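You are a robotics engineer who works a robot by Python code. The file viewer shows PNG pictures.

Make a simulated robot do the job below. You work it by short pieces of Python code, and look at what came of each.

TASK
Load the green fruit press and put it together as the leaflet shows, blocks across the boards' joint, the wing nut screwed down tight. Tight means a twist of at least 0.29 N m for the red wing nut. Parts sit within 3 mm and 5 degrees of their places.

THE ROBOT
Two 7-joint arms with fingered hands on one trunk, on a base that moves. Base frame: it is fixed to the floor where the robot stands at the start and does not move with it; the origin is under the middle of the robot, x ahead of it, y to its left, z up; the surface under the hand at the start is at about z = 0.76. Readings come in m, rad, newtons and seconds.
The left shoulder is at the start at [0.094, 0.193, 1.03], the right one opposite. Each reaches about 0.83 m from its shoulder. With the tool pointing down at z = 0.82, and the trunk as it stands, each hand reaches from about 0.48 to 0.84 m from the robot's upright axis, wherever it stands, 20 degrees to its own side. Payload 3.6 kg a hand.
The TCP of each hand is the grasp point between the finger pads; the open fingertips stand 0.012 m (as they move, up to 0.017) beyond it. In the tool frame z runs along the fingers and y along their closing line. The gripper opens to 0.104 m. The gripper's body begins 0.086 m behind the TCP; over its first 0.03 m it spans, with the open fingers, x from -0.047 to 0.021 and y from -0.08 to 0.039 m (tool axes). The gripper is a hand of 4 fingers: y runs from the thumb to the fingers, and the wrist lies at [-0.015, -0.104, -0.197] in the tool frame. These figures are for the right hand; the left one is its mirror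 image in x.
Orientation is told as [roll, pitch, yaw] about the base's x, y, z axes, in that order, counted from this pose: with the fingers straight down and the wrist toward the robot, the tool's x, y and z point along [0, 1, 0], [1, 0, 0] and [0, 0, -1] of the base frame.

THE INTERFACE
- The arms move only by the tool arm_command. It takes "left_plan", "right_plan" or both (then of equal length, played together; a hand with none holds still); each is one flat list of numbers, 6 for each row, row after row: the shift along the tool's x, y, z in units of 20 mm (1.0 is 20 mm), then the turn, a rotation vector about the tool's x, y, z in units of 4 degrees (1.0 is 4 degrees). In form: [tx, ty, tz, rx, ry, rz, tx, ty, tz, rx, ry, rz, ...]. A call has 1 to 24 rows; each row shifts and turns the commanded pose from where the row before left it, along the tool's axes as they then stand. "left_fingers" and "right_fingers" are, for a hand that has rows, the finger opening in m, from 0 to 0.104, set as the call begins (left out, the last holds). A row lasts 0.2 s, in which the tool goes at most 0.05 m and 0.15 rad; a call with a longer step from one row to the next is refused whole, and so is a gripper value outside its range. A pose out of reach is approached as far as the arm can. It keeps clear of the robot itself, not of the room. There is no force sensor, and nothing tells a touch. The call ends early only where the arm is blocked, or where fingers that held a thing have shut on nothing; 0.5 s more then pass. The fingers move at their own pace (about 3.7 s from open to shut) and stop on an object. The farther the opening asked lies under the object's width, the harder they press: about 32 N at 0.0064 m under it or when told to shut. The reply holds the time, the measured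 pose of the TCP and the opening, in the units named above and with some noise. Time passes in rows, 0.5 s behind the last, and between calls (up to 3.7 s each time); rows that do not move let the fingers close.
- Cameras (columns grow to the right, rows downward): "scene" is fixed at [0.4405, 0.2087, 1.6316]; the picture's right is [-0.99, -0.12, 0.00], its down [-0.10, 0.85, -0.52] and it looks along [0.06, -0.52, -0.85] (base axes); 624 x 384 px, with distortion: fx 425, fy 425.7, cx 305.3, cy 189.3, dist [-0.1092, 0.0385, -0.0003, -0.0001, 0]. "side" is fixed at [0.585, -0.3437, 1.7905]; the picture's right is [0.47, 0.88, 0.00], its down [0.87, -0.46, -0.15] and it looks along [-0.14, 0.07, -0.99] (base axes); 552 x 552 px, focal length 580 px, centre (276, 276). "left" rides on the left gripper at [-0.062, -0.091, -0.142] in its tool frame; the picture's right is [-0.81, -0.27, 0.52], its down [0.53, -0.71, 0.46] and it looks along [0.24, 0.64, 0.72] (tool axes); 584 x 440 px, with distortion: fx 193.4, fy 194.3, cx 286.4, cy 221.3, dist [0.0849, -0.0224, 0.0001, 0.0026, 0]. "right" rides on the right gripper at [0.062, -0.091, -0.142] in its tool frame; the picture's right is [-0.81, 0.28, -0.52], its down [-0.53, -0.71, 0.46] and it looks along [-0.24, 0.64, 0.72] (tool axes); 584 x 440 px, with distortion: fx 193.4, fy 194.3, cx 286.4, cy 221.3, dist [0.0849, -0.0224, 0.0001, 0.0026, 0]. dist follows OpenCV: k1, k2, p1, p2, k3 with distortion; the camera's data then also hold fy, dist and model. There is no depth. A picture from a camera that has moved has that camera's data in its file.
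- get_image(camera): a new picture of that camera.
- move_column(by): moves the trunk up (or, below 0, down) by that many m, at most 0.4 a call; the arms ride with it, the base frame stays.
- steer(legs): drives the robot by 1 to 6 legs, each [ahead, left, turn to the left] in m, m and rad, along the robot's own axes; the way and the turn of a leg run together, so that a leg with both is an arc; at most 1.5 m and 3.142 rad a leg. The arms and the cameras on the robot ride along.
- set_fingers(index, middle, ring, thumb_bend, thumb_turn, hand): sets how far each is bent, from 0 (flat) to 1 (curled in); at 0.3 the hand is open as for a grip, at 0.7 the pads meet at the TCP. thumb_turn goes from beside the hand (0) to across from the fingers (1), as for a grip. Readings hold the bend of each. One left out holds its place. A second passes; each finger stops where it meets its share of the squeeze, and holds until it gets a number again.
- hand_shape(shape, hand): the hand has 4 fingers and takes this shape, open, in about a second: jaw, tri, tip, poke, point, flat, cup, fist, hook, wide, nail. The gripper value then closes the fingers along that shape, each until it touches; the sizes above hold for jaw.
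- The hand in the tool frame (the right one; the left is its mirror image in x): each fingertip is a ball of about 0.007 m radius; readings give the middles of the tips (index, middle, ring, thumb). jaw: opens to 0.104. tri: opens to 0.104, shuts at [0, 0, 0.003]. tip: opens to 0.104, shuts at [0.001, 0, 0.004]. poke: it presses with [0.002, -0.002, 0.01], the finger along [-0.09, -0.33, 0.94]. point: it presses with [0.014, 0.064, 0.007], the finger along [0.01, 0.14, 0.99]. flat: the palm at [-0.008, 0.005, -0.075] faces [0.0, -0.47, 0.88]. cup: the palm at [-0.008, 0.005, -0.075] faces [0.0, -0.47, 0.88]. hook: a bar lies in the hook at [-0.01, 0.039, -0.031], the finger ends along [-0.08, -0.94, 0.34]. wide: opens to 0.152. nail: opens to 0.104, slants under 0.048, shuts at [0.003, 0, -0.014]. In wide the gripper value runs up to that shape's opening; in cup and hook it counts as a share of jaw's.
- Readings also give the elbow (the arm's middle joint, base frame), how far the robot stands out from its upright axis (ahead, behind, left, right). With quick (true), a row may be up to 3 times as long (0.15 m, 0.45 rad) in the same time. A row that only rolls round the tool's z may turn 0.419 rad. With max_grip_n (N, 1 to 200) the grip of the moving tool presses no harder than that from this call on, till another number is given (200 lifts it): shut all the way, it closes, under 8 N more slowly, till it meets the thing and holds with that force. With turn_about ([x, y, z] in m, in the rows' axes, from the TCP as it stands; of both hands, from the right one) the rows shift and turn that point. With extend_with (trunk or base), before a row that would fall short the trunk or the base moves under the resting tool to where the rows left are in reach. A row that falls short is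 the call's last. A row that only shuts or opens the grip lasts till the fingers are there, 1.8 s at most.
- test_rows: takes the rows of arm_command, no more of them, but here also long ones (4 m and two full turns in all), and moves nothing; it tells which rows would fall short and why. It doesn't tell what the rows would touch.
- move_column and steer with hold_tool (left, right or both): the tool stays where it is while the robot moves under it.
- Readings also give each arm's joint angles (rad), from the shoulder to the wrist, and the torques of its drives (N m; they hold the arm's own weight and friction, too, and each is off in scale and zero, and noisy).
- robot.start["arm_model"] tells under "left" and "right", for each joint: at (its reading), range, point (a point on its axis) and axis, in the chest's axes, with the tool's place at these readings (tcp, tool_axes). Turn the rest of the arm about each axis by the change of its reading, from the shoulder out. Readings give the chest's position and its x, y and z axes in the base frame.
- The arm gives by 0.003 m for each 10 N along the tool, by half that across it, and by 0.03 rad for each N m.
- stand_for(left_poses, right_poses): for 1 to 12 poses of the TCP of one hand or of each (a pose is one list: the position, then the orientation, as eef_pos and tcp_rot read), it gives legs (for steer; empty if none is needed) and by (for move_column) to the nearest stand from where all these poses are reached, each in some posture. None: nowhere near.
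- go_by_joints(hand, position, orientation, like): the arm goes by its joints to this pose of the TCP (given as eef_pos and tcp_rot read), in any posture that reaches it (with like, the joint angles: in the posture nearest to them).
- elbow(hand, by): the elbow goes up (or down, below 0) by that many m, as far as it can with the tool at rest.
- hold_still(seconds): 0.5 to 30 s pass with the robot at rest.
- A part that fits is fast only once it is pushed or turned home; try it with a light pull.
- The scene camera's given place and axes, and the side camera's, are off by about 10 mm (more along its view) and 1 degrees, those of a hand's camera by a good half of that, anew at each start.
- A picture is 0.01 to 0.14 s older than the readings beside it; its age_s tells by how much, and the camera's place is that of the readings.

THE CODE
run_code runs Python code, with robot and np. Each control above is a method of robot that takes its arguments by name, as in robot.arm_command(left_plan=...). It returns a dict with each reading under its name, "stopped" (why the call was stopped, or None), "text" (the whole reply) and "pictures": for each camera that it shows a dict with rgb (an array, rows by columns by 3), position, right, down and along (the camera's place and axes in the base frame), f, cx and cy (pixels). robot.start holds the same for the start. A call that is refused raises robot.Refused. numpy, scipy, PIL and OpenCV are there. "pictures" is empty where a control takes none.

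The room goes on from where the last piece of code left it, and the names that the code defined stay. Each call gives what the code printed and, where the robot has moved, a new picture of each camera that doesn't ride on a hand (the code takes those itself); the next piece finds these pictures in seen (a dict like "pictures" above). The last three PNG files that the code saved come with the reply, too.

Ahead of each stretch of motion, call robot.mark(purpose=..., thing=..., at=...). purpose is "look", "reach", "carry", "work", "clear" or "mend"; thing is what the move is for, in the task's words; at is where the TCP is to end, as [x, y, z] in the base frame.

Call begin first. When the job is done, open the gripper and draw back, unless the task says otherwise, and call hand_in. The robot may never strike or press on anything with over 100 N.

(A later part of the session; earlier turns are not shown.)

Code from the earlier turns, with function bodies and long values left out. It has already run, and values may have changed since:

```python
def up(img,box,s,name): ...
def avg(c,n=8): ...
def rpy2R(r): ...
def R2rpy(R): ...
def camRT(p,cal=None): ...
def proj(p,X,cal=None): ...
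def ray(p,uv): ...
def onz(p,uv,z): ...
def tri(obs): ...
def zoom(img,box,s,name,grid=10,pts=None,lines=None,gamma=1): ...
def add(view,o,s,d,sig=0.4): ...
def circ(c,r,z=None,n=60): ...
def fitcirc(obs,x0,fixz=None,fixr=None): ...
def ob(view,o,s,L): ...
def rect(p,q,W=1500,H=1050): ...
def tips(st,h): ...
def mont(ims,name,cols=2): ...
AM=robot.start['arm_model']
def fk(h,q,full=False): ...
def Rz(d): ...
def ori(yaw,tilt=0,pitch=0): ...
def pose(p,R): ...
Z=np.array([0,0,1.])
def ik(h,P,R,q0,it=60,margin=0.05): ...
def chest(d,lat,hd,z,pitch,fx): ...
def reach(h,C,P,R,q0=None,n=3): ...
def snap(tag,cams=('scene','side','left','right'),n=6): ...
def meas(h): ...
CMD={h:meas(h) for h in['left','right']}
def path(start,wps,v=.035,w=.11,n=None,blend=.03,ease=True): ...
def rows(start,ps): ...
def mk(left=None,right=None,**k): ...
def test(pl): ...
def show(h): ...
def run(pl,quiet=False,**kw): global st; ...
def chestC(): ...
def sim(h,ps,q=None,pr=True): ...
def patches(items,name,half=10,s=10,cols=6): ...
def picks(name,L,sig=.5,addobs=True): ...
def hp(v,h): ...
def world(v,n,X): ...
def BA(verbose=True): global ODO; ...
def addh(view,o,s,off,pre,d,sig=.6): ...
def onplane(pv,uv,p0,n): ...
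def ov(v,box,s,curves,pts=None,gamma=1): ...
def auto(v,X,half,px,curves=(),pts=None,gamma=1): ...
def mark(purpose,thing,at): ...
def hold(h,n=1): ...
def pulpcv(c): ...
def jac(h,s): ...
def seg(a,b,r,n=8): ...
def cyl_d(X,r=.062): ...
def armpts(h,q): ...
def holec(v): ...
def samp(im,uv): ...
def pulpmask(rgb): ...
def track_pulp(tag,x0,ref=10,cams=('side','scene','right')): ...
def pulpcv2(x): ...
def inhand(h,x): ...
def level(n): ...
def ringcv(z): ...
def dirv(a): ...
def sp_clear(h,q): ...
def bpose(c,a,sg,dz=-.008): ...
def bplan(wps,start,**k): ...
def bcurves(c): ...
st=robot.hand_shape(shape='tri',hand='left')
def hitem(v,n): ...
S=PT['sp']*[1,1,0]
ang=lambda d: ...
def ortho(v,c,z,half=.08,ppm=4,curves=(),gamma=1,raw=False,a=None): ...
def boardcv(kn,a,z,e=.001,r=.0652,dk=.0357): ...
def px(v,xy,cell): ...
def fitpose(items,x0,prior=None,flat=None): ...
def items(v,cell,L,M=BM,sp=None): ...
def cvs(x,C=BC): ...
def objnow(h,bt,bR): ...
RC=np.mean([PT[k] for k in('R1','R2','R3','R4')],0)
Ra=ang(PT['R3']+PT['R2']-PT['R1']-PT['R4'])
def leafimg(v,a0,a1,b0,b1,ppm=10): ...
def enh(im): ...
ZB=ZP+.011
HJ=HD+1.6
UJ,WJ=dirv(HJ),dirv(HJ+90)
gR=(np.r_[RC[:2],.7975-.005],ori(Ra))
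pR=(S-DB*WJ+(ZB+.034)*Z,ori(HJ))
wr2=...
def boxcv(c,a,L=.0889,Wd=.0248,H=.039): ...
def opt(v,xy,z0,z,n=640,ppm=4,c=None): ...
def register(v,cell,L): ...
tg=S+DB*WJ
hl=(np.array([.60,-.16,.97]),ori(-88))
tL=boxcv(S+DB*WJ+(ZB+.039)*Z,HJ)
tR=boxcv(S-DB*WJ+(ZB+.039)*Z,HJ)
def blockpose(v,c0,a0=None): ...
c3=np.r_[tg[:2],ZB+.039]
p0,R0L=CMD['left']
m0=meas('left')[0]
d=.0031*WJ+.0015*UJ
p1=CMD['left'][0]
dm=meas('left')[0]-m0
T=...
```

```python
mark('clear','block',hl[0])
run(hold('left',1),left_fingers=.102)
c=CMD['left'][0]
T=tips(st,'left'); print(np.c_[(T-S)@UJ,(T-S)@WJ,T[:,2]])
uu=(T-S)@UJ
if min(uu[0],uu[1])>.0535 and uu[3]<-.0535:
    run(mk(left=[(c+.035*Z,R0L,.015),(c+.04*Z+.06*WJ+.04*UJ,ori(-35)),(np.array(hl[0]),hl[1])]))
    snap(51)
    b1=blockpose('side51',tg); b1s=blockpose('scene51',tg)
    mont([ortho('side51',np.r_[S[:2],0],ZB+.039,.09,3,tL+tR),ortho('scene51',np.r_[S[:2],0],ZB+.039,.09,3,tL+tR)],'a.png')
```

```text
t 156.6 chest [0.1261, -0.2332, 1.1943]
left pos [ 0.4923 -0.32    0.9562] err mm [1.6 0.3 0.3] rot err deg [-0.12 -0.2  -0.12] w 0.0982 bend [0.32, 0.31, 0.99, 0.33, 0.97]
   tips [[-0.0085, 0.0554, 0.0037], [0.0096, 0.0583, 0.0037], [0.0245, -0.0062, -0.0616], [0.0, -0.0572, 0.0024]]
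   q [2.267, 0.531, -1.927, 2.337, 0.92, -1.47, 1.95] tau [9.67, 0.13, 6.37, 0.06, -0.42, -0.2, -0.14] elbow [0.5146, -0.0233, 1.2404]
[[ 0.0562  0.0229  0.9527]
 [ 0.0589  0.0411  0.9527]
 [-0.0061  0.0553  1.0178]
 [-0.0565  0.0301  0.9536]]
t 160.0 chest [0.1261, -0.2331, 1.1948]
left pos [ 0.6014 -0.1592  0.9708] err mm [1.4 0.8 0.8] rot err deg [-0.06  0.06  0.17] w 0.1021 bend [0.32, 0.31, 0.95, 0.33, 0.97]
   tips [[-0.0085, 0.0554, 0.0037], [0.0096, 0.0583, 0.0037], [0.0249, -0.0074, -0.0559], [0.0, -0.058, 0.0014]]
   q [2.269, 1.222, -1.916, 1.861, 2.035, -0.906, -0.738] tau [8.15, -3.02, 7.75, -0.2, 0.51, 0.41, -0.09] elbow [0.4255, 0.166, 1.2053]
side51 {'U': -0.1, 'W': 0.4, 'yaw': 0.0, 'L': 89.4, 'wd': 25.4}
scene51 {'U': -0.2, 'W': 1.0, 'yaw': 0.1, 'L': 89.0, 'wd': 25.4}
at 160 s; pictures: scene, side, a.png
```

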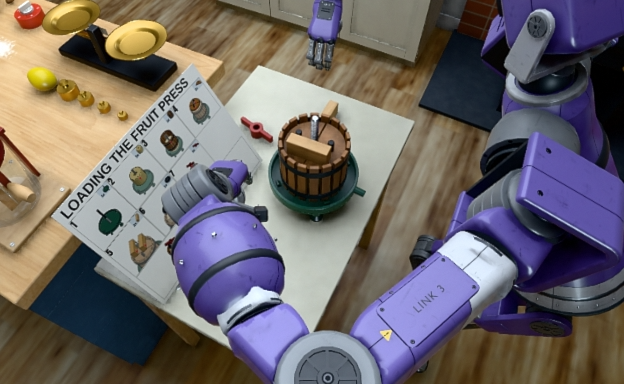

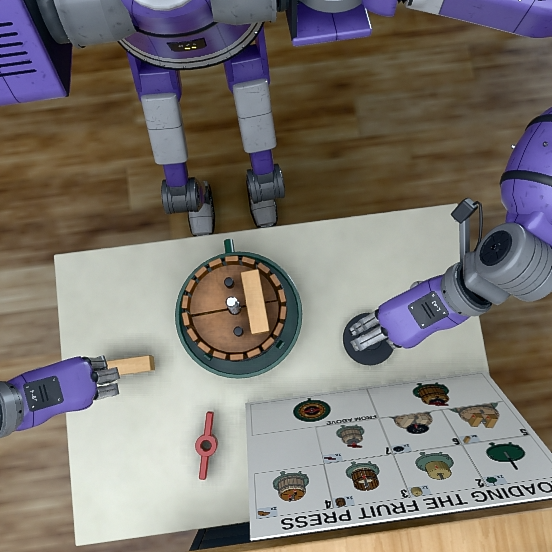

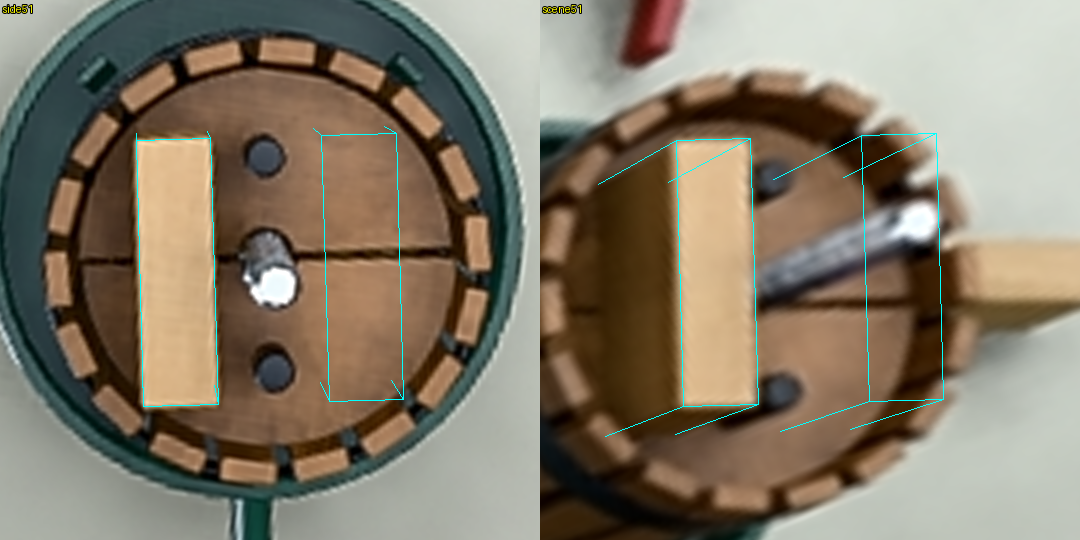

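```python
C=chestC()
q0=np.array(st['right_joint angles'])
for zt,xy in((.96,(.454,-.58)),(.92,(.4644,-.5604)),(.94,(.46,-.572))):
    P=np.r_[xy,zt]
    q1,e=ik('right',C[1].T@(P-C[0]),C[1].T@ori(Ra),[1.55,1.03,-.99,1.69,1.88,-1.38,-1.0])
    print(P,q1.round(2),round(e,4))
    for s in np.linspace(0,1,11):
        q=q0+(q1-q0)*s; p,R,pts,_=fk('right',q,True); p=C[1]@p+C[0]; R=C[1]@R; A=pts@C[1].T+C[0]
        print('  %.1f'%s,p.round(3),'z',R[:,2].round(2),'elbow',A[3].round(2),'wrist',A[5].round(2))
print(np.array(AM['right']['range']).round(2).T)
print({k:v for k,v in st.items() if 'allow' in k})
```

```text
[ 0.454 -0.58   0.96 ] [ 1.54  1.04 -0.99  1.69  1.88 -1.38 -0.99] 0.0
  0.0 [ 0.472 -0.58   0.959] z [ 0. -0. -1.] elbow [ 0.19 -0.7   1.25] wrist [ 0.47 -0.69  1.16]
  0.1 [ 0.515 -0.634  1.021] z [ 0.36  0.02 -0.93] elbow [ 0.14 -0.71  1.27] wrist [ 0.42 -0.74  1.19]
  0.2 [ 0.537 -0.713  1.085] z [ 0.64 -0.12 -0.76] elbow [ 0.09 -0.72  1.28] wrist [ 0.37 -0.78  1.21]
  0.3 [ 0.526 -0.805  1.132] z [ 0.73 -0.35 -0.59] elbow [ 0.05 -0.72  1.27] wrist [ 0.32 -0.81  1.22]
  0.4 [ 0.49  -0.888  1.14 ] z [ 0.64 -0.56 -0.53] elbow [ 0.02 -0.72  1.24] wrist [ 0.28 -0.83  1.2 ]
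  0.5 [ 0.451 -0.937  1.102] z [ 0.47 -0.65 -0.59] elbow [ 0.   -0.72  1.21] wrist [ 0.26 -0.84  1.18]
  0.6 [ 0.432 -0.934  1.035] z [ 0.31 -0.59 -0.74] elbow [ 0.   -0.72  1.17] wrist [ 0.27 -0.83  1.15]
  0.7 [ 0.439 -0.878  0.97 ] z [ 0.2  -0.43 -0.88] elbow [ 0.02 -0.72  1.14] wrist [ 0.3  -0.81  1.13]
  0.8 [ 0.458 -0.784  0.933] z [ 0.12 -0.24 -0.96] elbow [ 0.05 -0.72  1.11] wrist [ 0.34 -0.78  1.12]
  0.9 [ 0.467 -0.676  0.932] z [ 0.05 -0.09 -0.99] elbow [ 0.1  -0.72  1.11] wrist [ 0.39 -0.74  1.13]
  1.0 [ 0.454 -0.58   0.96 ] z [ 0. -0. -1.] elbow [ 0.15 -0.72  1.11] wrist [ 0.43 -0.68  1.16]
[ 0.4644 -0.5604  0.92  ] [ 1.49  0.98 -1.03  1.69  1.82 -1.29 -1.  ] 0.0
  0.0 [ 0.472 -0.58   0.959] z [ 0. -0. -1.] elbow [ 0.19 -0.7   1.25] wrist [ 0.47 -0.69  1.16]
  0.1 [ 0.511 -0.636  1.015] z [ 0.35  0.02 -0.94] elbow [ 0.14 -0.72  1.27] wrist [ 0.42 -0.74  1.19]
  0.2 [ 0.531 -0.715  1.073] z [ 0.62 -0.11 -0.78] elbow [ 0.09 -0.72  1.27] wrist [ 0.37 -0.79  1.21]
  0.3 [ 0.52  -0.805  1.113] z [ 0.72 -0.33 -0.62] elbow [ 0.05 -0.72  1.26] wrist [ 0.32 -0.82  1.2 ]
  0.4 [ 0.485 -0.885  1.114] z [ 0.64 -0.54 -0.55] elbow [ 0.02 -0.72  1.23] wrist [ 0.28 -0.84  1.18]
  0.5 [ 0.449 -0.931  1.073] z [ 0.48 -0.63 -0.61] elbow [ 0.   -0.72  1.2 ] wrist [ 0.26 -0.84  1.15]
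  0.6 [ 0.433 -0.926  1.004] z [ 0.32 -0.58 -0.75] elbow [ 0.   -0.72  1.16] wrist [ 0.27 -0.83  1.12]
  0.7 [ 0.442 -0.868  0.937] z [ 0.2  -0.43 -0.88] elbow [ 0.02 -0.72  1.12] wrist [ 0.3 -0.8  1.1]
  0.8 [ 0.463 -0.771  0.898] z [ 0.12 -0.24 -0.96] elbow [ 0.06 -0.72  1.1 ] wrist [ 0.34 -0.77  1.09]
  0.9 [ 0.476 -0.66   0.895] z [ 0.06 -0.09 -0.99] elbow [ 0.11 -0.72  1.09] wrist [ 0.39 -0.72  1.09]
  1.0 [ 0.464 -0.56   0.92 ] z [ 0. -0. -1.] elbow [ 0.16 -0.71  1.1 ] wrist [ 0.44 -0.66  1.12]
[ 0.46  -0.572  0.94 ] [ 1.51  1.01 -1.01  1.69  1.85 -1.34 -1.  ] 0.0
  0.0 [ 0.472 -0.58   0.959] z [ 0. -0. -1.] elbow [ 0.19 -0.7   1.25] wrist [ 0.47 -0.69  1.16]
  0.1 [ 0.514 -0.635  1.018] z [ 0.36  0.02 -0.93] elbow [ 0.14 -0.71  1.27] wrist [ 0.42 -0.74  1.19]
  0.2 [ 0.534 -0.714  1.08 ] z [ 0.63 -0.12 -0.77] elbow [ 0.09 -0.72  1.27] wrist [ 0.37 -0.79  1.21]
  0.3 [ 0.523 -0.806  1.123] z [ 0.72 -0.34 -0.6 ] elbow [ 0.05 -0.72  1.26] wrist [ 0.32 -0.82  1.21]
  0.4 [ 0.487 -0.888  1.127] z [ 0.64 -0.55 -0.54] elbow [ 0.02 -0.72  1.24] wrist [ 0.28 -0.83  1.19]
  0.5 [ 0.449 -0.935  1.087] z [ 0.47 -0.64 -0.6 ] elbow [ 0.   -0.72  1.2 ] wrist [ 0.26 -0.84  1.17]
  0.6 [ 0.432 -0.932  1.019] z [ 0.31 -0.59 -0.74] elbow [ 0.   -0.72  1.16] wrist [ 0.27 -0.83  1.14]
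  0.7 [ 0.44  -0.875  0.953] z [ 0.2  -0.43 -0.88] elbow [ 0.02 -0.72  1.13] wrist [ 0.3  -0.81  1.11]
  0.8 [ 0.46  -0.78   0.915] z [ 0.12 -0.24 -0.96] elbow [ 0.06 -0.72  1.11] wrist [ 0.34 -0.78  1.1 ]
  0.9 [ 0.472 -0.67   0.913] z [ 0.05 -0.09 -0.99] elbow [ 0.1  -0.72  1.1 ] wrist [ 0.39 -0.73  1.11]
  1.0 [ 0.46  -0.572  0.94 ] z [ 0. -0. -1.] elbow [ 0.15 -0.71  1.11] wrist [ 0.44 -0.67  1.14]
[[-1.15 -0.4  -2.57  0.03 -2.86 -2.01 -3.  ]
 [ 2.97  2.57  2.57  2.51  2.86  2.01  3.  ]]
{"left joints allow a turn about the tool's z of": [2.618, -3.142]}
at 160 s; pictures: none, as the robot has not moved
```

```python
pR2=(pR[0],ori(HJ+180))
w_in=[(gR[0]+.07*Z,gR[1]),(gR[0],gR[1],.02)]
w_c=[(gR[0]+.06*Z,gR[1]),(np.array([.47,-.54,.98]),ori(100)),(pR[0]+.04*Z-.04*WJ,ori(HJ+180)),(pR[0]+.03*Z,pR2[1],.02),(pR[0]+.008*Z,pR2[1],.012)]
ps=path(CMD['right'],w_in); q=sim('right',ps)
ps2=path(gR,w_c)
for p in ps2:
    q=sim('right',[p],q,pr=False); A=armpts('right',q); print(p[0].round(3),q.round(2),'elbow',A[3].round(2),'wrist',A[5].round(2),sp_clear('right',q))
r=robot.test_rows(right_plan=rows(CMD['right'],[x[:2] for x in w_in+w_c])); print(r['text'])
```

```text
right [-1.1   2.31  0.88  1.5  -0.62  0.66  1.57] 0.0001 elbow [ 0.2171 -0.7003  1.169 ] wrist [ 0.4413 -0.6632  0.9898]
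[ 0.464 -0.56   0.811] [-1.04  2.29  0.87  1.54 -0.63  0.68  1.61] elbow [ 0.21 -0.7   1.18] wrist [ 0.44 -0.66  1.01] 0.285
[ 0.465 -0.56   0.845] [-0.95  2.27  0.85  1.59 -0.65  0.72  1.66] elbow [ 0.21 -0.71  1.2 ] wrist [ 0.44 -0.66  1.04] 0.284
[ 0.465 -0.557  0.873] [-0.89  2.27  0.86  1.6  -0.65  0.81  1.65] elbow [ 0.2  -0.71  1.21] wrist [ 0.45 -0.66  1.07] 0.282
[ 0.466 -0.553  0.899] [-0.85  2.28  0.89  1.59 -0.64  0.93  1.61] elbow [ 0.21 -0.7   1.22] wrist [ 0.46 -0.66  1.1 ] 0.281
[ 0.468 -0.549  0.925] [-0.81  2.31  0.91  1.57 -0.63  1.04  1.56] elbow [ 0.21 -0.7   1.23] wrist [ 0.48 -0.65  1.12] 0.281
[ 0.469 -0.545  0.95 ] [-0.78  2.34  0.94  1.54 -0.62  1.15  1.51] elbow [ 0.22 -0.69  1.24] wrist [ 0.49 -0.65  1.15] 0.283
[ 0.47  -0.539  0.973] [-0.75  2.37  0.97  1.51 -0.6   1.25  1.46] elbow [ 0.23 -0.69  1.25] wrist [ 0.5  -0.64  1.17] 0.285
[ 0.469 -0.529  0.981] [-0.75  2.41  0.99  1.5  -0.6   1.31  1.41] elbow [ 0.24 -0.68  1.26] wrist [ 0.51 -0.63  1.18] 0.277
[ 0.468 -0.517  0.983] [-0.76  2.45  1.01  1.49 -0.6   1.35  1.35] elbow [ 0.25 -0.67  1.26] wrist [ 0.52 -0.61  1.18] 0.264
[ 0.467 -0.505  0.985] [-0.77  2.49  1.02  1.48 -0.61  1.4   1.3 ] elbow [ 0.26 -0.66  1.26] wrist [ 0.53 -0.59  1.18] 0.251
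[ 0.466 -0.492  0.987] [-0.78  2.54  1.04  1.48 -0.62  1.44  1.25] elbow [ 0.27 -0.66  1.26] wrist [ 0.54 -0.57  1.18] 0.238
[ 0.465 -0.48   0.988] [-0.82  2.57  1.13  1.47 -0.67  1.5   1.23] elbow [ 0.28 -0.65  1.25] wrist [ 0.54 -0.55  1.19] 0.225
[ 0.464 -0.468  0.99 ] [-1.    2.57  1.42  1.47 -0.85  1.66  1.3 ] elbow [ 0.29 -0.65  1.21] wrist [ 0.55 -0.53  1.19] 0.213
[ 0.463 -0.455  0.992] [-1.1   2.57  1.57  1.52 -0.95  1.73  1.31] elbow [ 0.29 -0.65  1.19] wrist [ 0.54 -0.51  1.19] 0.203
[ 0.462 -0.443  0.993] [-1.03  2.57  1.48  1.57 -0.91  1.69  1.23] elbow [ 0.29 -0.65  1.2 ] wrist [ 0.54 -0.5   1.19] 0.198
[ 0.461 -0.431  0.995] [-0.99  2.57  1.43  1.61 -0.9   1.67  1.17] elbow [ 0.29 -0.65  1.21] wrist [ 0.53 -0.49  1.2 ] 0.193
[ 0.461 -0.417  0.996] [-1.15  2.57  1.73  1.65 -1.05  1.81  1.23] elbow [ 0.29 -0.65  1.18] wrist [ 0.52 -0.48  1.22] 0.203
[ 0.465 -0.401  0.993] [-1.15  2.57  1.77  1.67 -1.08  1.8   1.24] elbow [ 0.29 -0.65  1.18] wrist [ 0.52 -0.48  1.23] 0.209
[ 0.47  -0.385  0.987] [-1.15  2.57  1.79  1.69 -1.1   1.76  1.26] elbow [ 0.29 -0.65  1.18] wrist [ 0.51 -0.48  1.23] 0.211
[ 0.472 -0.379  0.978] [-1.15  2.57  1.77  1.71 -1.11  1.72  1.25] elbow [ 0.29 -0.65  1.18] wrist [ 0.51 -0.47  1.23] 0.204
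[ 0.472 -0.378  0.969] [-1.09  2.57  1.52  1.74 -1.    1.56  1.15] elbow [ 0.29 -0.65  1.19] wrist [ 0.51 -0.46  1.18] 0.154
[ 0.472 -0.378  0.965] [-1.14  2.57  1.57  1.74 -1.03  1.58  1.16] elbow [ 0.29 -0.65  1.18] wrist [ 0.51 -0.46  1.17] 0.151
right hand would fall short: row 5, 6, 7 (row 5: joint 2 at its end (1 is at the shoulder); short by 0.054 m and 0.454 rad; another posture of the arm reaches the last pose; with extend_with the robot looks for a place from which the rows are in reach)
right fingertips at the last pose, as now bent (base frame): [[0.454, -0.377, 0.961], [0.459, -0.361, 0.961], [0.464, -0.345, 0.965], [0.494, -0.384, 0.962]]
at 160 s; pictures: scene, side
```

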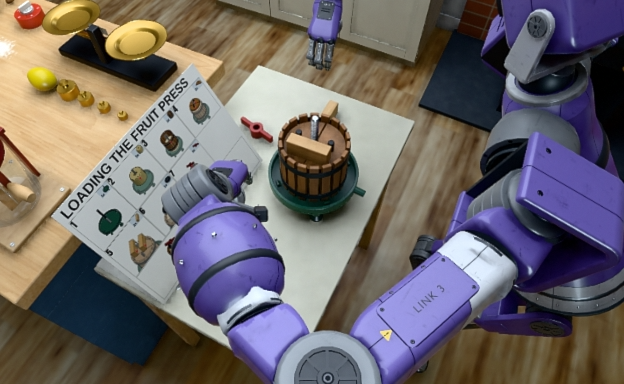

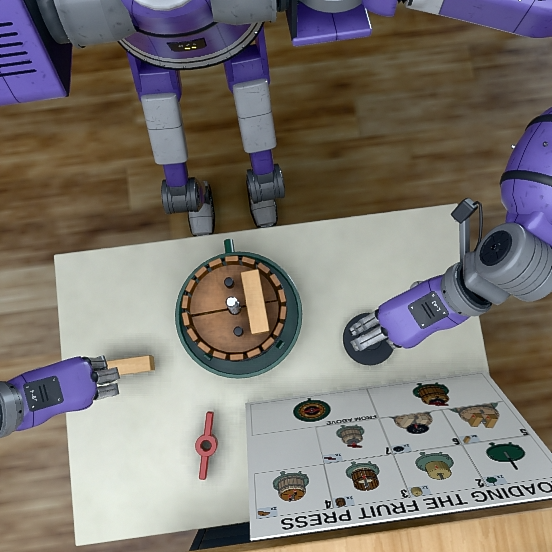

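```python
mark('reach','block',gR[0])
P=np.array([.46,-.572,.94])
try:
    st=robot.go_by_joints(hand='right',position=P.tolist(),orientation=[float(x) for x in R2rpy(ori(Ra))],like=[1.51,1.01,-1.01,1.69,1.85,-1.34,-1.0])
    print(st['stopped'],st['t']); CMD['right']=(P,ori(Ra)); show('right'); show('left'); print(st['chest position'])
except robot.Refused as e: print('refused',e)
```

```text
None 165.1
right pos [ 0.4597 -0.5715  0.9399] err mm [-0.3  0.5 -0.1] rot err deg [ 0.03 -0.07 -0.02] w 0.0258 bend [0.6, 0.6, 0.6, 0.6, 1.0]
   tips [[0.0065, 0.02, 0.004], [-0.0108, 0.0203, 0.0044], [-0.0281, 0.0195, 0.0001], [-0.0006, -0.0211, 0.0029]]
   q [-0.396, 2.571, 0.185, 1.682, 0.169, 0.757, 1.171] tau [13.89, 4.52, 3.99, -3.75, 0.82, 0.34, -0.22] elbow [0.2263, -0.6483, 1.3362]
left pos [ 0.6017 -0.1598  0.9701] err mm [1.7 0.2 0.1] rot err deg [0.05 0.12 0.22] w 0.1021 bend [0.32, 0.31, 0.95, 0.33, 0.97]
   tips [[-0.0085, 0.0554, 0.0037], [0.0096, 0.0583, 0.0037], [0.0249, -0.0074, -0.0559], [0.0, -0.058, 0.0014]]
   q [2.272, 1.222, -1.916, 1.864, 2.032, -0.908, -0.731] tau [8.94, -1.95, 8.06, 0.06, 0.56, 0.41, -0.07] elbow [0.4297, 0.1612, 1.2067]
[0.1257, -0.2317, 1.1942]
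at 165 s; pictures: scene, side
```

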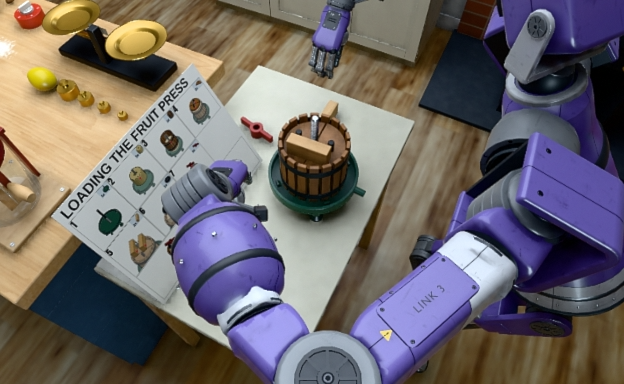

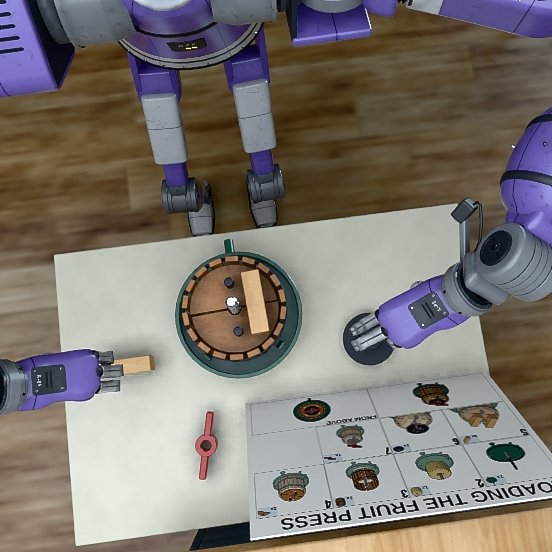

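```python
r=robot.test_rows(right_plan=rows(CMD['right'],[x[:2] for x in w_in+wr2])); print(r['text'])
C=chestC(); rng=np.random.default_rng(0)
def sols(h,P,R,n=60):
    lo,hi=np.array(AM[h]['range']).T; out=[]; C=chestC()
    for k in range(n):
        q,e=ik(h,C[1].T@(P-C[0]),C[1].T@R,lo+(hi-lo)*rng.random(7),margin=.02)
        if e<1e-3: out.append(q)
    return np.array(out)
for nm,(P,R) in (('gR',gR),('pR',pR),('pR2',pR2)):
    Q=sols('right',P,R,80); print(nm)
    for q in sorted(Q,key=lambda q:(q[1]>1.57,q[5]>0,q[0]))[::2]: print('  ',q.round(2),armpts('right',q)[3].round(2))
print(np.array(AM['right']['axis']).round(2),np.array(AM['right']['point']).round(3),AM['right']['at'])
```

```text
right hand would fall short: row 5, 6, 7 (row 5: joint 2, 7 at its end (1 is at the shoulder); short by 0.098 m and 0.75 rad; another posture of the arm reaches the last pose; with extend_with the robot looks for a place from which the rows are in reach)
right fingertips at the last pose, as now bent (base frame): [[0.493, -0.379, 0.961], [0.488, -0.395, 0.961], [0.483, -0.411, 0.965], [0.453, -0.372, 0.962]]
gR
   [ 0.87  0.25  0.05  1.49  0.91 -1.88 -1.4 ] [ 0.19 -0.54  0.92]
   [ 0.89  0.45 -0.18  1.49  1.14 -1.7  -1.29] [ 0.17 -0.59  0.94]
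   [ 0.92  0.57 -0.35  1.49  1.29 -1.57 -1.24] [ 0.16 -0.62  0.96]
   [ 1.06  0.76 -0.68  1.49  1.51 -1.34 -1.2 ] [ 0.15 -0.66  1.  ]
   [ 1.91  0.89 -2.04  1.49  2.31 -0.74 -1.45] [ 0.2  -0.7   1.15]
   [ 2.16 -0.23  2.47  1.49 -1.54 -1.32 -2.8 ] [ 0.39 -0.47  1.2 ]
   [ 0.89  0.11  0.21  1.49 -2.43  1.99  1.63] [ 0.21 -0.51  0.92]
   [ 0.99  0.69 -0.53  1.49 -1.72  1.43  1.93] [ 0.15 -0.64  0.98]
   [ 1.08  0.78 -0.72  1.5  -1.6   1.31  1.94] [ 0.15 -0.66  1.  ]
   [ 1.25  0.87 -1.03  1.49 -1.43  1.15  1.93] [ 0.16 -0.69  1.04]
   [ 1.49  0.93 -1.4   1.49 -1.24  0.98  1.88] [ 0.17 -0.7   1.08]
   [ 1.8   0.92 -1.85  1.49 -0.97  0.81  1.77] [ 0.19 -0.71  1.13]
   [ 1.98  0.86 -2.15  1.49 -0.72  0.7   1.63] [ 0.21 -0.7   1.16]
   [ 2.02 -0.36  2.22  1.5   1.8   1.51  0.36] [ 0.39 -0.44  1.16]
   [ 2.19  0.73 -2.53  1.49 -0.26  0.6   1.33] [ 0.24 -0.69  1.2 ]
   [ 2.19 -0.19  2.55  1.49  1.54  1.26  0.34] [ 0.38 -0.48  1.21]
   [-1.13  2.29  0.95  1.49  2.46 -0.69 -1.53] [ 0.21 -0.7   1.16]
   [-1.13  2.29  0.95  1.49 -0.68  0.69  1.61] [ 0.21 -0.7   1.16]
   [-1.07  2.32  0.84  1.49 -0.57  0.66  1.54] [ 0.22 -0.7   1.17]
   [-0.87  2.53  0.41  1.49  0.08  0.59  1.08] [ 0.26 -0.67  1.22]
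   [-0.86  2.55  0.38  1.49  0.14  0.59  1.04] [ 0.27 -0.66  1.22]
pR
   [ 0.7  -0.38 -0.43  2.3  -0.53 -1.99  0.03] [ 0.21 -0.33  0.91]
   [ 0.7  -0.38 -0.43  2.3  -0.53 -1.99  0.03] [ 0.21 -0.33  0.91]
   [ 1.42  0.43 -1.09  2.3   0.53 -1.99  1.3 ] [ 0.28 -0.6   1.03]
   [ 1.43  0.43 -1.1   2.3   0.53 -1.99  1.3 ] [ 0.28 -0.6   1.03]
   [ 1.43  0.43 -1.1   2.3   0.53 -1.99  1.3 ] [ 0.28 -0.6   1.03]
   [ 1.43  0.43 -1.1   2.3   0.53 -1.99  1.3 ] [ 0.28 -0.6   1.03]
   [ 1.54  0.48 -1.21  2.3   0.62 -1.92  1.42] [ 0.28 -0.62  1.06]
   [ 2.25  0.49 -1.89  2.3   0.92 -1.45  1.89] [ 0.3  -0.63  1.24]
   [ 2.6   0.31 -2.23  2.3   1.   -1.12  2.12] [ 0.3  -0.58  1.33]
   [ 2.83  0.09 -2.45  2.3   1.   -0.84  2.34] [ 0.3  -0.51  1.39]
   [ 1.42  0.43 -1.09  2.3  -2.61  1.99 -1.84] [ 0.28 -0.6   1.03]
   [ 1.49  0.46 -1.16  2.3  -2.56  1.95 -1.77] [ 0.28 -0.61  1.04]
   [ 1.76  0.53 -1.42  2.3  -2.4   1.79 -1.56] [ 0.29 -0.64  1.11]
   [ 1.96  0.53 -1.61  2.3  -2.32  1.66 -1.43] [ 0.3  -0.64  1.16]
   [ 2.42  0.42 -2.06  2.3  -2.17  1.3  -1.15] [ 0.3  -0.61  1.28]
pR2
   [ 1.81  0.25 -1.33  1.38  1.92 -1.99 -1.92] [ 0.35 -0.57  1.12]
   [ 1.86  0.26 -1.4   1.38  1.98 -1.94 -1.94] [ 0.35 -0.57  1.14]
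   [ 1.81  0.25 -1.32  1.38 -1.22  1.99  1.23] [ 0.35 -0.57  1.12]
   [ 1.81  0.25 -1.32  1.38 -1.22  1.99  1.23] [ 0.35 -0.57  1.12]
   [ 1.81  0.25 -1.33  1.38 -1.22  1.99  1.23] [ 0.35 -0.57  1.12]
   [ 1.81  0.25 -1.33  1.38 -1.22  1.99  1.23] [ 0.35 -0.57  1.12]
   [ 1.81  0.25 -1.33  1.38 -1.21  1.98  1.22] [ 0.35 -0.57  1.12]
   [ 1.85  0.26 -1.39  1.38 -1.17  1.95  1.21] [ 0.35 -0.57  1.13]
   [ 1.95  0.27 -1.55  1.38 -1.07  1.85  1.16] [ 0.35 -0.57  1.16]
[[ 0.   -1.    0.  ]
 [-0.84  0.   -0.54]
 [ 0.04 -1.   -0.06]
 [-1.   -0.04 -0.06]
 [-0.07  0.29  0.96]
 [ 0.09 -0.95  0.29]
 [ 0.96  0.   -0.29]] [[ 0.02  -0.125  0.   ]
 [ 0.02  -0.193  0.   ]
 [ 0.024 -0.286 -0.006]
 [ 0.031 -0.506  0.009]
 [ 0.025 -0.507  0.106]
 [ 0.012 -0.451  0.293]
 [ 0.065 -0.451  0.277]] [0.56776, 1.49575, 1.06151, 1.92615, 1.64009, -1.91655, 0.3084]
at 165 s; pictures: scene, side
```

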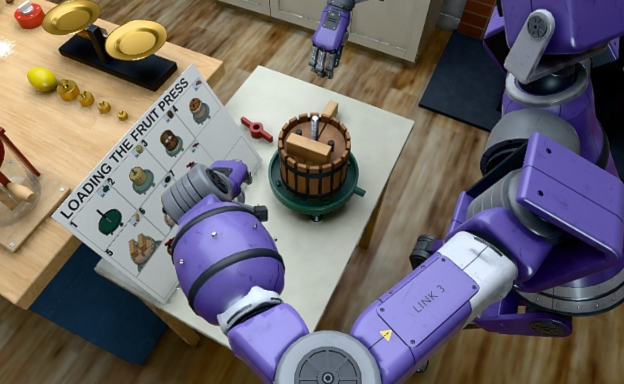

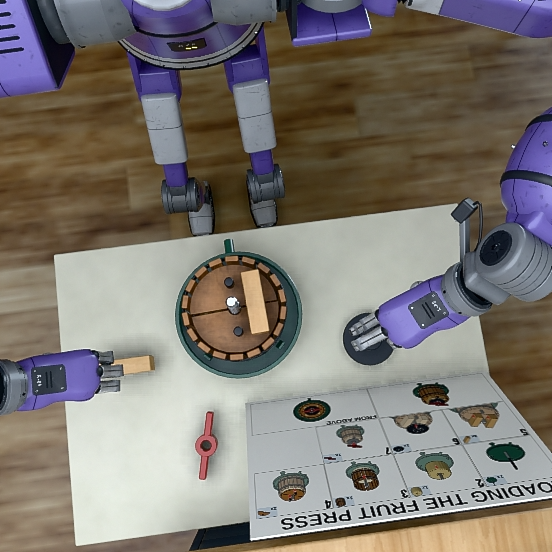

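```python
from scipy.optimize import minimize
q0=np.array(st['right_joint angles']); C=chestC(); Pa=gR[0]+.09*Z
def jl(qa,qb,n=13):
    out=[]
    for s in np.linspace(0,1,n):
        p,R=fk('right',qa+(qb-qa)*s); out.append((C[1]@p+C[0],C[1]@R))
    return out
def dev(L):
    P=np.array([x[0] for x in L]); a,b=P[0],P[-1]; t=np.clip((P-a)@(b-a)/max(1e-9,(b-a)@(b-a)),0,1)
    return np.linalg.norm(P-a-t[:,None]*(b-a),axis=1).max(), min(a[2],b[2])-P[:,2].min(), P[:,2].min()
def rl(Ra_,Rb_): return np.arccos(np.clip((np.trace(Ra_.T@Rb_)-1)/2,-1,1))
def cost(q,flip):
    L=jl(q0,q); d,sk,zm=dev(L); LL=L+[(Pa,gR[1])]
    ln=sum(np.linalg.norm(LL[i+1][0]-LL[i][0])+.15*rl(LL[i][1],LL[i+1][1]) for i in range(len(LL)-1))
    return ln+100*max(0,d-.16)**2*10+1000*max(0,sk-.03)**2+1000*max(0,.87-zm)**2
lo,hi=np.array(AM['right']['range']).T
res={}
for flip in (1,0):
    b=[[l+.08,h-.08] for l,h in zip(lo,hi)]; b[1][1]=1.2; b[0][0]=.9
    if flip: b[5][1]=-.6
    else: b[5][0]=.6
    for x0 in ([1.5,1.1,-1,1.7,1.85,-1.0,-1.0],[2.2,1.15,-2.0,2.0,2.5,-.7,-1.5]):
        x0=np.array(x0)
        if not flip: x0=x0*[1,1,1,1,1,-1,1]+[0,0,0,0,-np.pi,0,np.pi]
        r=minimize(cost,x0,args=(flip,),bounds=b,method='L-BFGS-B',options=dict(maxiter=60))
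        L=jl(q0,r.x); print(flip,round(r.fun,3),r.x.round(2),np.round(dev(L),3),'end',L[-1][0].round(3),'z',L[-1][1][:,2].round(2),'y',L[-1][1][:,1].round(2),'ymin',min(x[0][1] for x in L).round(2))
        if flip not in res or r.fun<res[flip].fun: res[flip]=r
```

```text
1 0.72 [ 0.9   1.2  -0.8   2.41  0.39 -0.8   0.1 ] [0.16  0.011 0.913] end [ 0.458 -0.539  0.924] z [ 0.5  -0.37 -0.78] y [0.74 0.65 0.17] ymin -0.73
1 0.72 [ 0.9   1.2  -0.8   2.41  0.39 -0.8   0.1 ] [0.16  0.011 0.913] end [ 0.458 -0.539  0.924] z [ 0.5  -0.37 -0.78] y [0.74 0.65 0.17] ymin -0.73
0 0.465 [ 0.9   1.19 -0.24  1.97 -1.29  1.48  2.17] [0.07 0.   0.94] end [ 0.37  -0.606  0.978] z [ 0.07 -0.01 -1.  ] y [0.4  0.92 0.02] ymin -0.66
0 0.465 [ 0.9   1.19 -0.24  1.97 -1.29  1.47  2.17] [0.071 0.    0.94 ] end [ 0.37  -0.604  0.977] z [ 0.07 -0.01 -1.  ] y [0.4  0.91 0.02] ymin -0.65
at 165 s; pictures: none, as the robot has not moved
```

```python
for ys,zs in ((69.2,1.02),(45,1.02),(45,1.08),(30,1.05)):
  qs=sim('right',path(CMD['right'],w_in)+path(gR,[(gR[0]+.06*Z,gR[1]),(np.r_[.46,-.56,zs],ori(ys))]),pr=False)
  print('start',ys,zs,qs.round(2))
  for ze,dw in ((1.02,.07),(1.07,.05)):
    Pe=np.r_[(pR[0]-dw*WJ)[:2],ze]
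    for seed in ([1.5,.5,-1.2,2.3,.6,-1.9,1.4],[1.9,.53,-1.55,2.3,.8,-1.7,1.7],[2.25,.49,-1.89,2.3,.92,-1.45,1.89]):
        qe,e=ik('right',C[1].T@(Pe-C[0]),C[1].T@pR[1],seed)
        L=jl(qs,qe,21); P=np.array([x[0] for x in L])
        print('   ',ze,qe.round(2),round(e,4),np.round(dev(L),3),'x',P[:,0].min().round(2),P[:,0].max().round(2),'y',P[:,1].min().round(2),P[:,1].max().round(2),'zmax',P[:,2].max().round(2),'tilt',np.degrees(np.arccos(-max(x[1][2,2] for x in L))).round())
```

```text
start 69.2 1.02 [-0.2   2.57  0.21  1.72  0.08  0.87  1.36]
    1.02 [ 1.61  0.68 -0.98  2.4   0.86 -1.94  1.31] 0.0 [0.218 0.033 0.987] x 0.45 0.49 y -0.77 -0.44 zmax 1.08 tilt 34.0
    1.02 [ 2.02  0.8  -1.42  2.4   1.02 -1.66  1.52] 0.0 [0.216 0.011 1.008] x 0.45 0.5 y -0.77 -0.44 zmax 1.1 tilt 34.0
    1.02 [ 2.42  0.78 -1.84  2.4   1.1  -1.4   1.66] 0.0 [0.212 0.    1.02 ] x 0.44 0.52 y -0.76 -0.44 zmax 1.1 tilt 41.0
    1.07 [ 1.85  0.62 -1.05  2.34  1.05 -1.96  1.41] 0.0003 [0.236 0.    1.02 ] x 0.46 0.52 y -0.78 -0.43 zmax 1.11 tilt 37.0
    1.07 [ 2.11  0.7  -1.32  2.34  1.16 -1.75  1.52] 0.0 [0.233 0.    1.02 ] x 0.46 0.53 y -0.78 -0.43 zmax 1.12 tilt 39.0
    1.07 [ 2.5   0.71 -1.73  2.34  1.27 -1.45  1.63] 0.0 [0.229 0.    1.02 ] x 0.45 0.54 y -0.76 -0.42 zmax 1.13 tilt 46.0
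start 45 1.02 [-0.07  2.57  0.11  1.92  0.17  0.53  1.61]
    1.02 [ 1.61  0.68 -0.98  2.4   0.86 -1.94  1.31] 0.0 [0.198 0.033 0.987] x 0.45 0.48 y -0.75 -0.44 zmax 1.08 tilt 30.0
    1.02 [ 2.02  0.8  -1.42  2.4   1.02 -1.66  1.52] 0.0 [0.198 0.014 1.006] x 0.44 0.49 y -0.75 -0.44 zmax 1.09 tilt 32.0
    1.02 [ 2.42  0.78 -1.84  2.4   1.1  -1.4   1.66] 0.0 [0.194 0.001 1.019] x 0.43 0.51 y -0.74 -0.44 zmax 1.09 tilt 40.0
    1.07 [ 1.85  0.62 -1.05  2.34  1.05 -1.96  1.41] 0.0003 [0.212 0.    1.02 ] x 0.46 0.5 y -0.76 -0.43 zmax 1.1 tilt 34.0
    1.07 [ 2.11  0.7  -1.32  2.34  1.16 -1.75  1.52] 0.0 [0.212 0.    1.02 ] x 0.45 0.51 y -0.76 -0.43 zmax 1.11 tilt 37.0
    1.07 [ 2.5   0.71 -1.73  2.34  1.27 -1.45  1.63] 0.0 [0.208 0.    1.02 ] x 0.44 0.52 y -0.75 -0.42 zmax 1.11 tilt 45.0
start 45 1.08 [0.06 2.57 0.13 1.88 0.07 0.67 1.79]
    1.02 [ 1.61  0.68 -0.98  2.4   0.86 -1.94  1.31] 0.0 [0.194 0.014 1.006] x 0.45 0.5 y -0.75 -0.44 zmax 1.14 tilt 38.0
    1.02 [ 2.02  0.8  -1.42  2.4   1.02 -1.66  1.52] 0.0 [0.19  0.001 1.019] x 0.45 0.51 y -0.75 -0.44 zmax 1.15 tilt 40.0
    1.02 [ 2.42  0.78 -1.84  2.4   1.1  -1.4   1.66] 0.0 [0.185 0.    1.02 ] x 0.44 0.52 y -0.74 -0.44 zmax 1.15 tilt 47.0
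    1.07 [ 1.85  0.62 -1.05  2.34  1.05 -1.96  1.41] 0.0003 [0.209 0.016 1.054] x 0.46 0.52 y -0.76 -0.43 zmax 1.16 tilt 43.0
    1.07 [ 2.11  0.7  -1.32  2.34  1.16 -1.75  1.52] 0.0 [0.206 0.002 1.068] x 0.46 0.52 y -0.75 -0.43 zmax 1.17 tilt 45.0
    1.07 [ 2.5   0.71 -1.73  2.34  1.27 -1.45  1.63] 0.0 [0.2  0.   1.07] x 0.45 0.53 y -0.74 -0.42 zmax 1.17 tilt 51.0
start 30 1.05 [0.07 2.57 0.09 2.02 0.01 0.38 2.02]
    1.02 [ 1.61  0.68 -0.98  2.4   0.86 -1.94  1.31] 0.0 [0.19  0.016 1.004] x 0.45 0.49 y -0.74 -0.44 zmax 1.12 tilt 37.0
    1.02 [ 2.02  0.8  -1.42  2.4   1.02 -1.66  1.52] 0.0 [0.188 0.002 1.018] x 0.45 0.5 y -0.74 -0.44 zmax 1.12 tilt 39.0
    1.02 [ 2.42  0.78 -1.84  2.4   1.1  -1.4   1.66] 0.0 [0.183 0.    1.02 ] x 0.44 0.51 y -0.73 -0.44 zmax 1.13 tilt 45.0
    1.07 [ 1.85  0.62 -1.05  2.34  1.05 -1.96  1.41] 0.0003 [0.206 0.    1.05 ] x 0.46 0.51 y -0.75 -0.43 zmax 1.14 tilt 41.0
    1.07 [ 2.11  0.7  -1.32  2.34  1.16 -1.75  1.52] 0.0 [0.204 0.    1.05 ] x 0.46 0.51 y -0.75 -0.43 zmax 1.14 tilt 43.0
    1.07 [ 2.5   0.71 -1.73  2.34  1.27 -1.45  1.63] 0.0 [0.198 0.    1.05 ] x 0.45 0.52 y -0.74 -0.42 zmax 1.15 tilt 49.0
at 165 s; pictures: none, as the robot has not moved
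```

```python
mark('reach','block',gR[0])
st=robot.hand_shape(shape='tri',hand='right'); show('right')
pl=mk(right=[(gR[0]+.05*Z,gR[1]),(gR[0]+.024*Z,gR[1],.02)]); test(pl)
run(pl,right_fingers=.104,max_grip_n=12)
snap(52)
cR=np.r_[RC[:2],.7975]; bx=boxcv(cR,Ra)
mont([auto('right52',cR,.08,520,bx,tips(st,'right')),auto('side52',cR,.09,520,bx,tips(st,'right')),auto('scene52',cR,.09,520,bx,tips(st,'right'))],'a.png')
T=tips(st,'right'); print(np.c_[(T-cR)@dirv(Ra),(T-cR)@dirv(Ra+90),T[:,2]])
```

```text
right pos [ 0.4595 -0.5718  0.9401] err mm [-0.5  0.2  0.1] rot err deg [ 0.01 -0.13 -0.02] w 0.0957 bend [0.32, 0.31, 0.92, 0.35, 0.98]
   tips [[0.0085, 0.0549, 0.004], [-0.0087, 0.0579, 0.004], [-0.0245, -0.0071, -0.0499], [-0.0003, -0.0599, 0.0022]]
   q [-0.398, 2.562, 0.192, 1.684, 0.152, 0.756, 1.182] tau [14.27, 4.39, 4.28, -4.1, 0.47, 0.33, -0.08] elbow [0.228, -0.6519, 1.3349]
6 rows: every row is in reach
right fingertips at the last pose, as now bent (base frame): [[0.476, -0.506, 0.812], [0.494, -0.508, 0.812], [0.485, -0.576, 0.867], [0.444, -0.615, 0.815]]
t 167.8 chest [0.124, -0.2309, 1.1951]
right pos [ 0.4648 -0.561   0.8152] err mm [ 0.4 -0.6 -1.3] rot err deg [0.07 0.03 0.04] w 0.0977 bend [0.32, 0.3, 0.95, 0.34, 0.97]
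   tips [[0.0096, 0.056, 0.0038], [-0.0094, 0.0593, 0.0043], [-0.0246, -0.0074, -0.0548], [0.0001, -0.0605, 0.0019]]
   q [-0.857, 2.44, 0.527, 1.536, -0.173, 0.607, 1.292] tau [15.85, 1.34, 5.02, -2.12, 0.39, 0.23, 0.03] elbow [0.242, -0.6819, 1.222]
right52 origin [189 180] scale 3.2099
side52 origin [ 70 313] scale 4.9057
scene52 origin [293  78] scale 7.6471
[[ 0.0555  0.0091  0.8115]
 [ 0.0589 -0.0099  0.8109]
 [-0.0079 -0.0252  0.87  ]
 [-0.061  -0.0005  0.8132]]
at 169 s; pictures: scene, side, a.png
```

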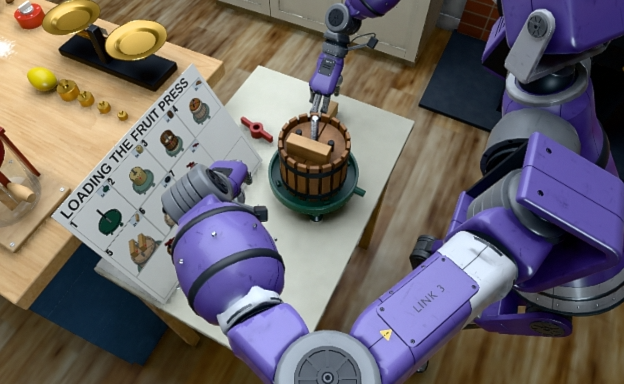

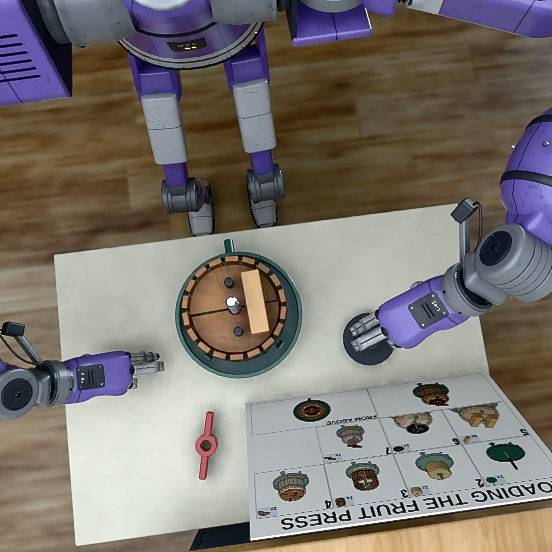

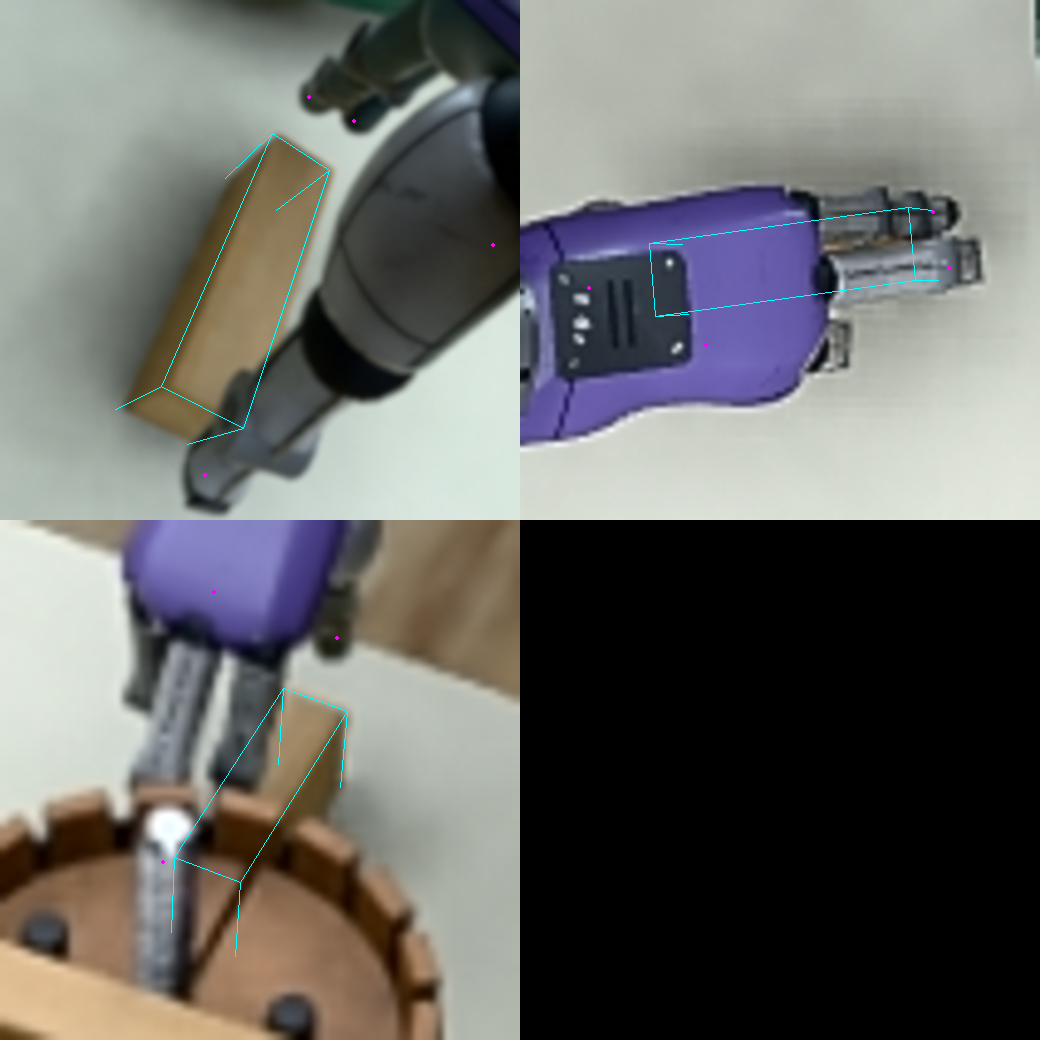

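```python
g=gR[0]+.0012*dirv(Ra)+.0003*dirv(Ra+90)
run(mk(right=[(g,gR[1],.012)]))
snap(53,cams=('right',))
T=tips(st,'right'); print(np.c_[(T-cR)@dirv(Ra),(T-cR)@dirv(Ra+90),T[:,2]])
run(hold('right',1),right_fingers=0.)
snap(54)
T=tips(st,'right'); print(np.c_[(T-cR)@dirv(Ra),(T-cR)@dirv(Ra+90),T[:,2]])
mont([auto('right53',cR,.08,520,bx),auto('right54',cR,.08,520,bx,T),auto('side54',cR,.09,520,bx,T),auto('scene54',cR,.09,520,bx,T)],'a.png')
```

```text
t 172.6 chest [0.124, -0.2308, 1.1951]
right pos [ 0.4649 -0.5587  0.7915] err mm [ 0.3  0.4 -1. ] rot err deg [-0.13 -0.01  0.15] w 0.0977 bend [0.32, 0.3, 0.95, 0.34, 0.97]
   tips [[0.0096, 0.056, 0.0038], [-0.0094, 0.0593, 0.0043], [-0.0246, -0.0074, -0.0548], [0.0001, -0.0605, 0.0019]]
   q [-0.934, 2.452, 0.555, 1.492, -0.161, 0.59, 1.253] tau [14.32, 0.89, 5.93, -2.95, 0.4, 0.4, -0.08] elbow [0.2481, -0.6825, 1.2042]
[[ 0.0577  0.0099  0.7876]
 [ 0.061  -0.0091  0.7871]
 [-0.0055 -0.0244  0.8463]
 [-0.0588  0.0001  0.7897]]
t 174.5 chest [0.1238, -0.2309, 1.1951]
right pos [ 0.4644 -0.5599  0.7931] err mm [-0.2 -0.8  0.6] rot err deg [ 0.16 -0.06  0.1 ] w 0.0911 bend [0.34, 0.38, 0.98, 0.35, 0.98]
   tips [[0.0095, 0.0526, 0.0048], [-0.0094, 0.0489, 0.0031], [-0.0245, -0.0073, -0.0598], [-0.0001, -0.0522, 0.0025]]
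   q [-0.934, 2.449, 0.555, 1.492, -0.161, 0.592, 1.253] tau [14.51, 1.67, 5.28, -1.99, 0.33, 0.2, -0.05] elbow [0.2487, -0.678, 1.206]
[[ 0.053   0.0098  0.7885]
 [ 0.0494 -0.0091  0.7901]
 [-0.007  -0.0243  0.8529]
 [-0.0518  0.      0.7904]]
right53 origin [194 165] scale 2.9213
right54 origin [194 166] scale 2.9213
side54 origin [ 70 313] scale 4.9057
scene54 origin [293  78] scale 7.6471
at 175 s; pictures: scene, side, a.png
```

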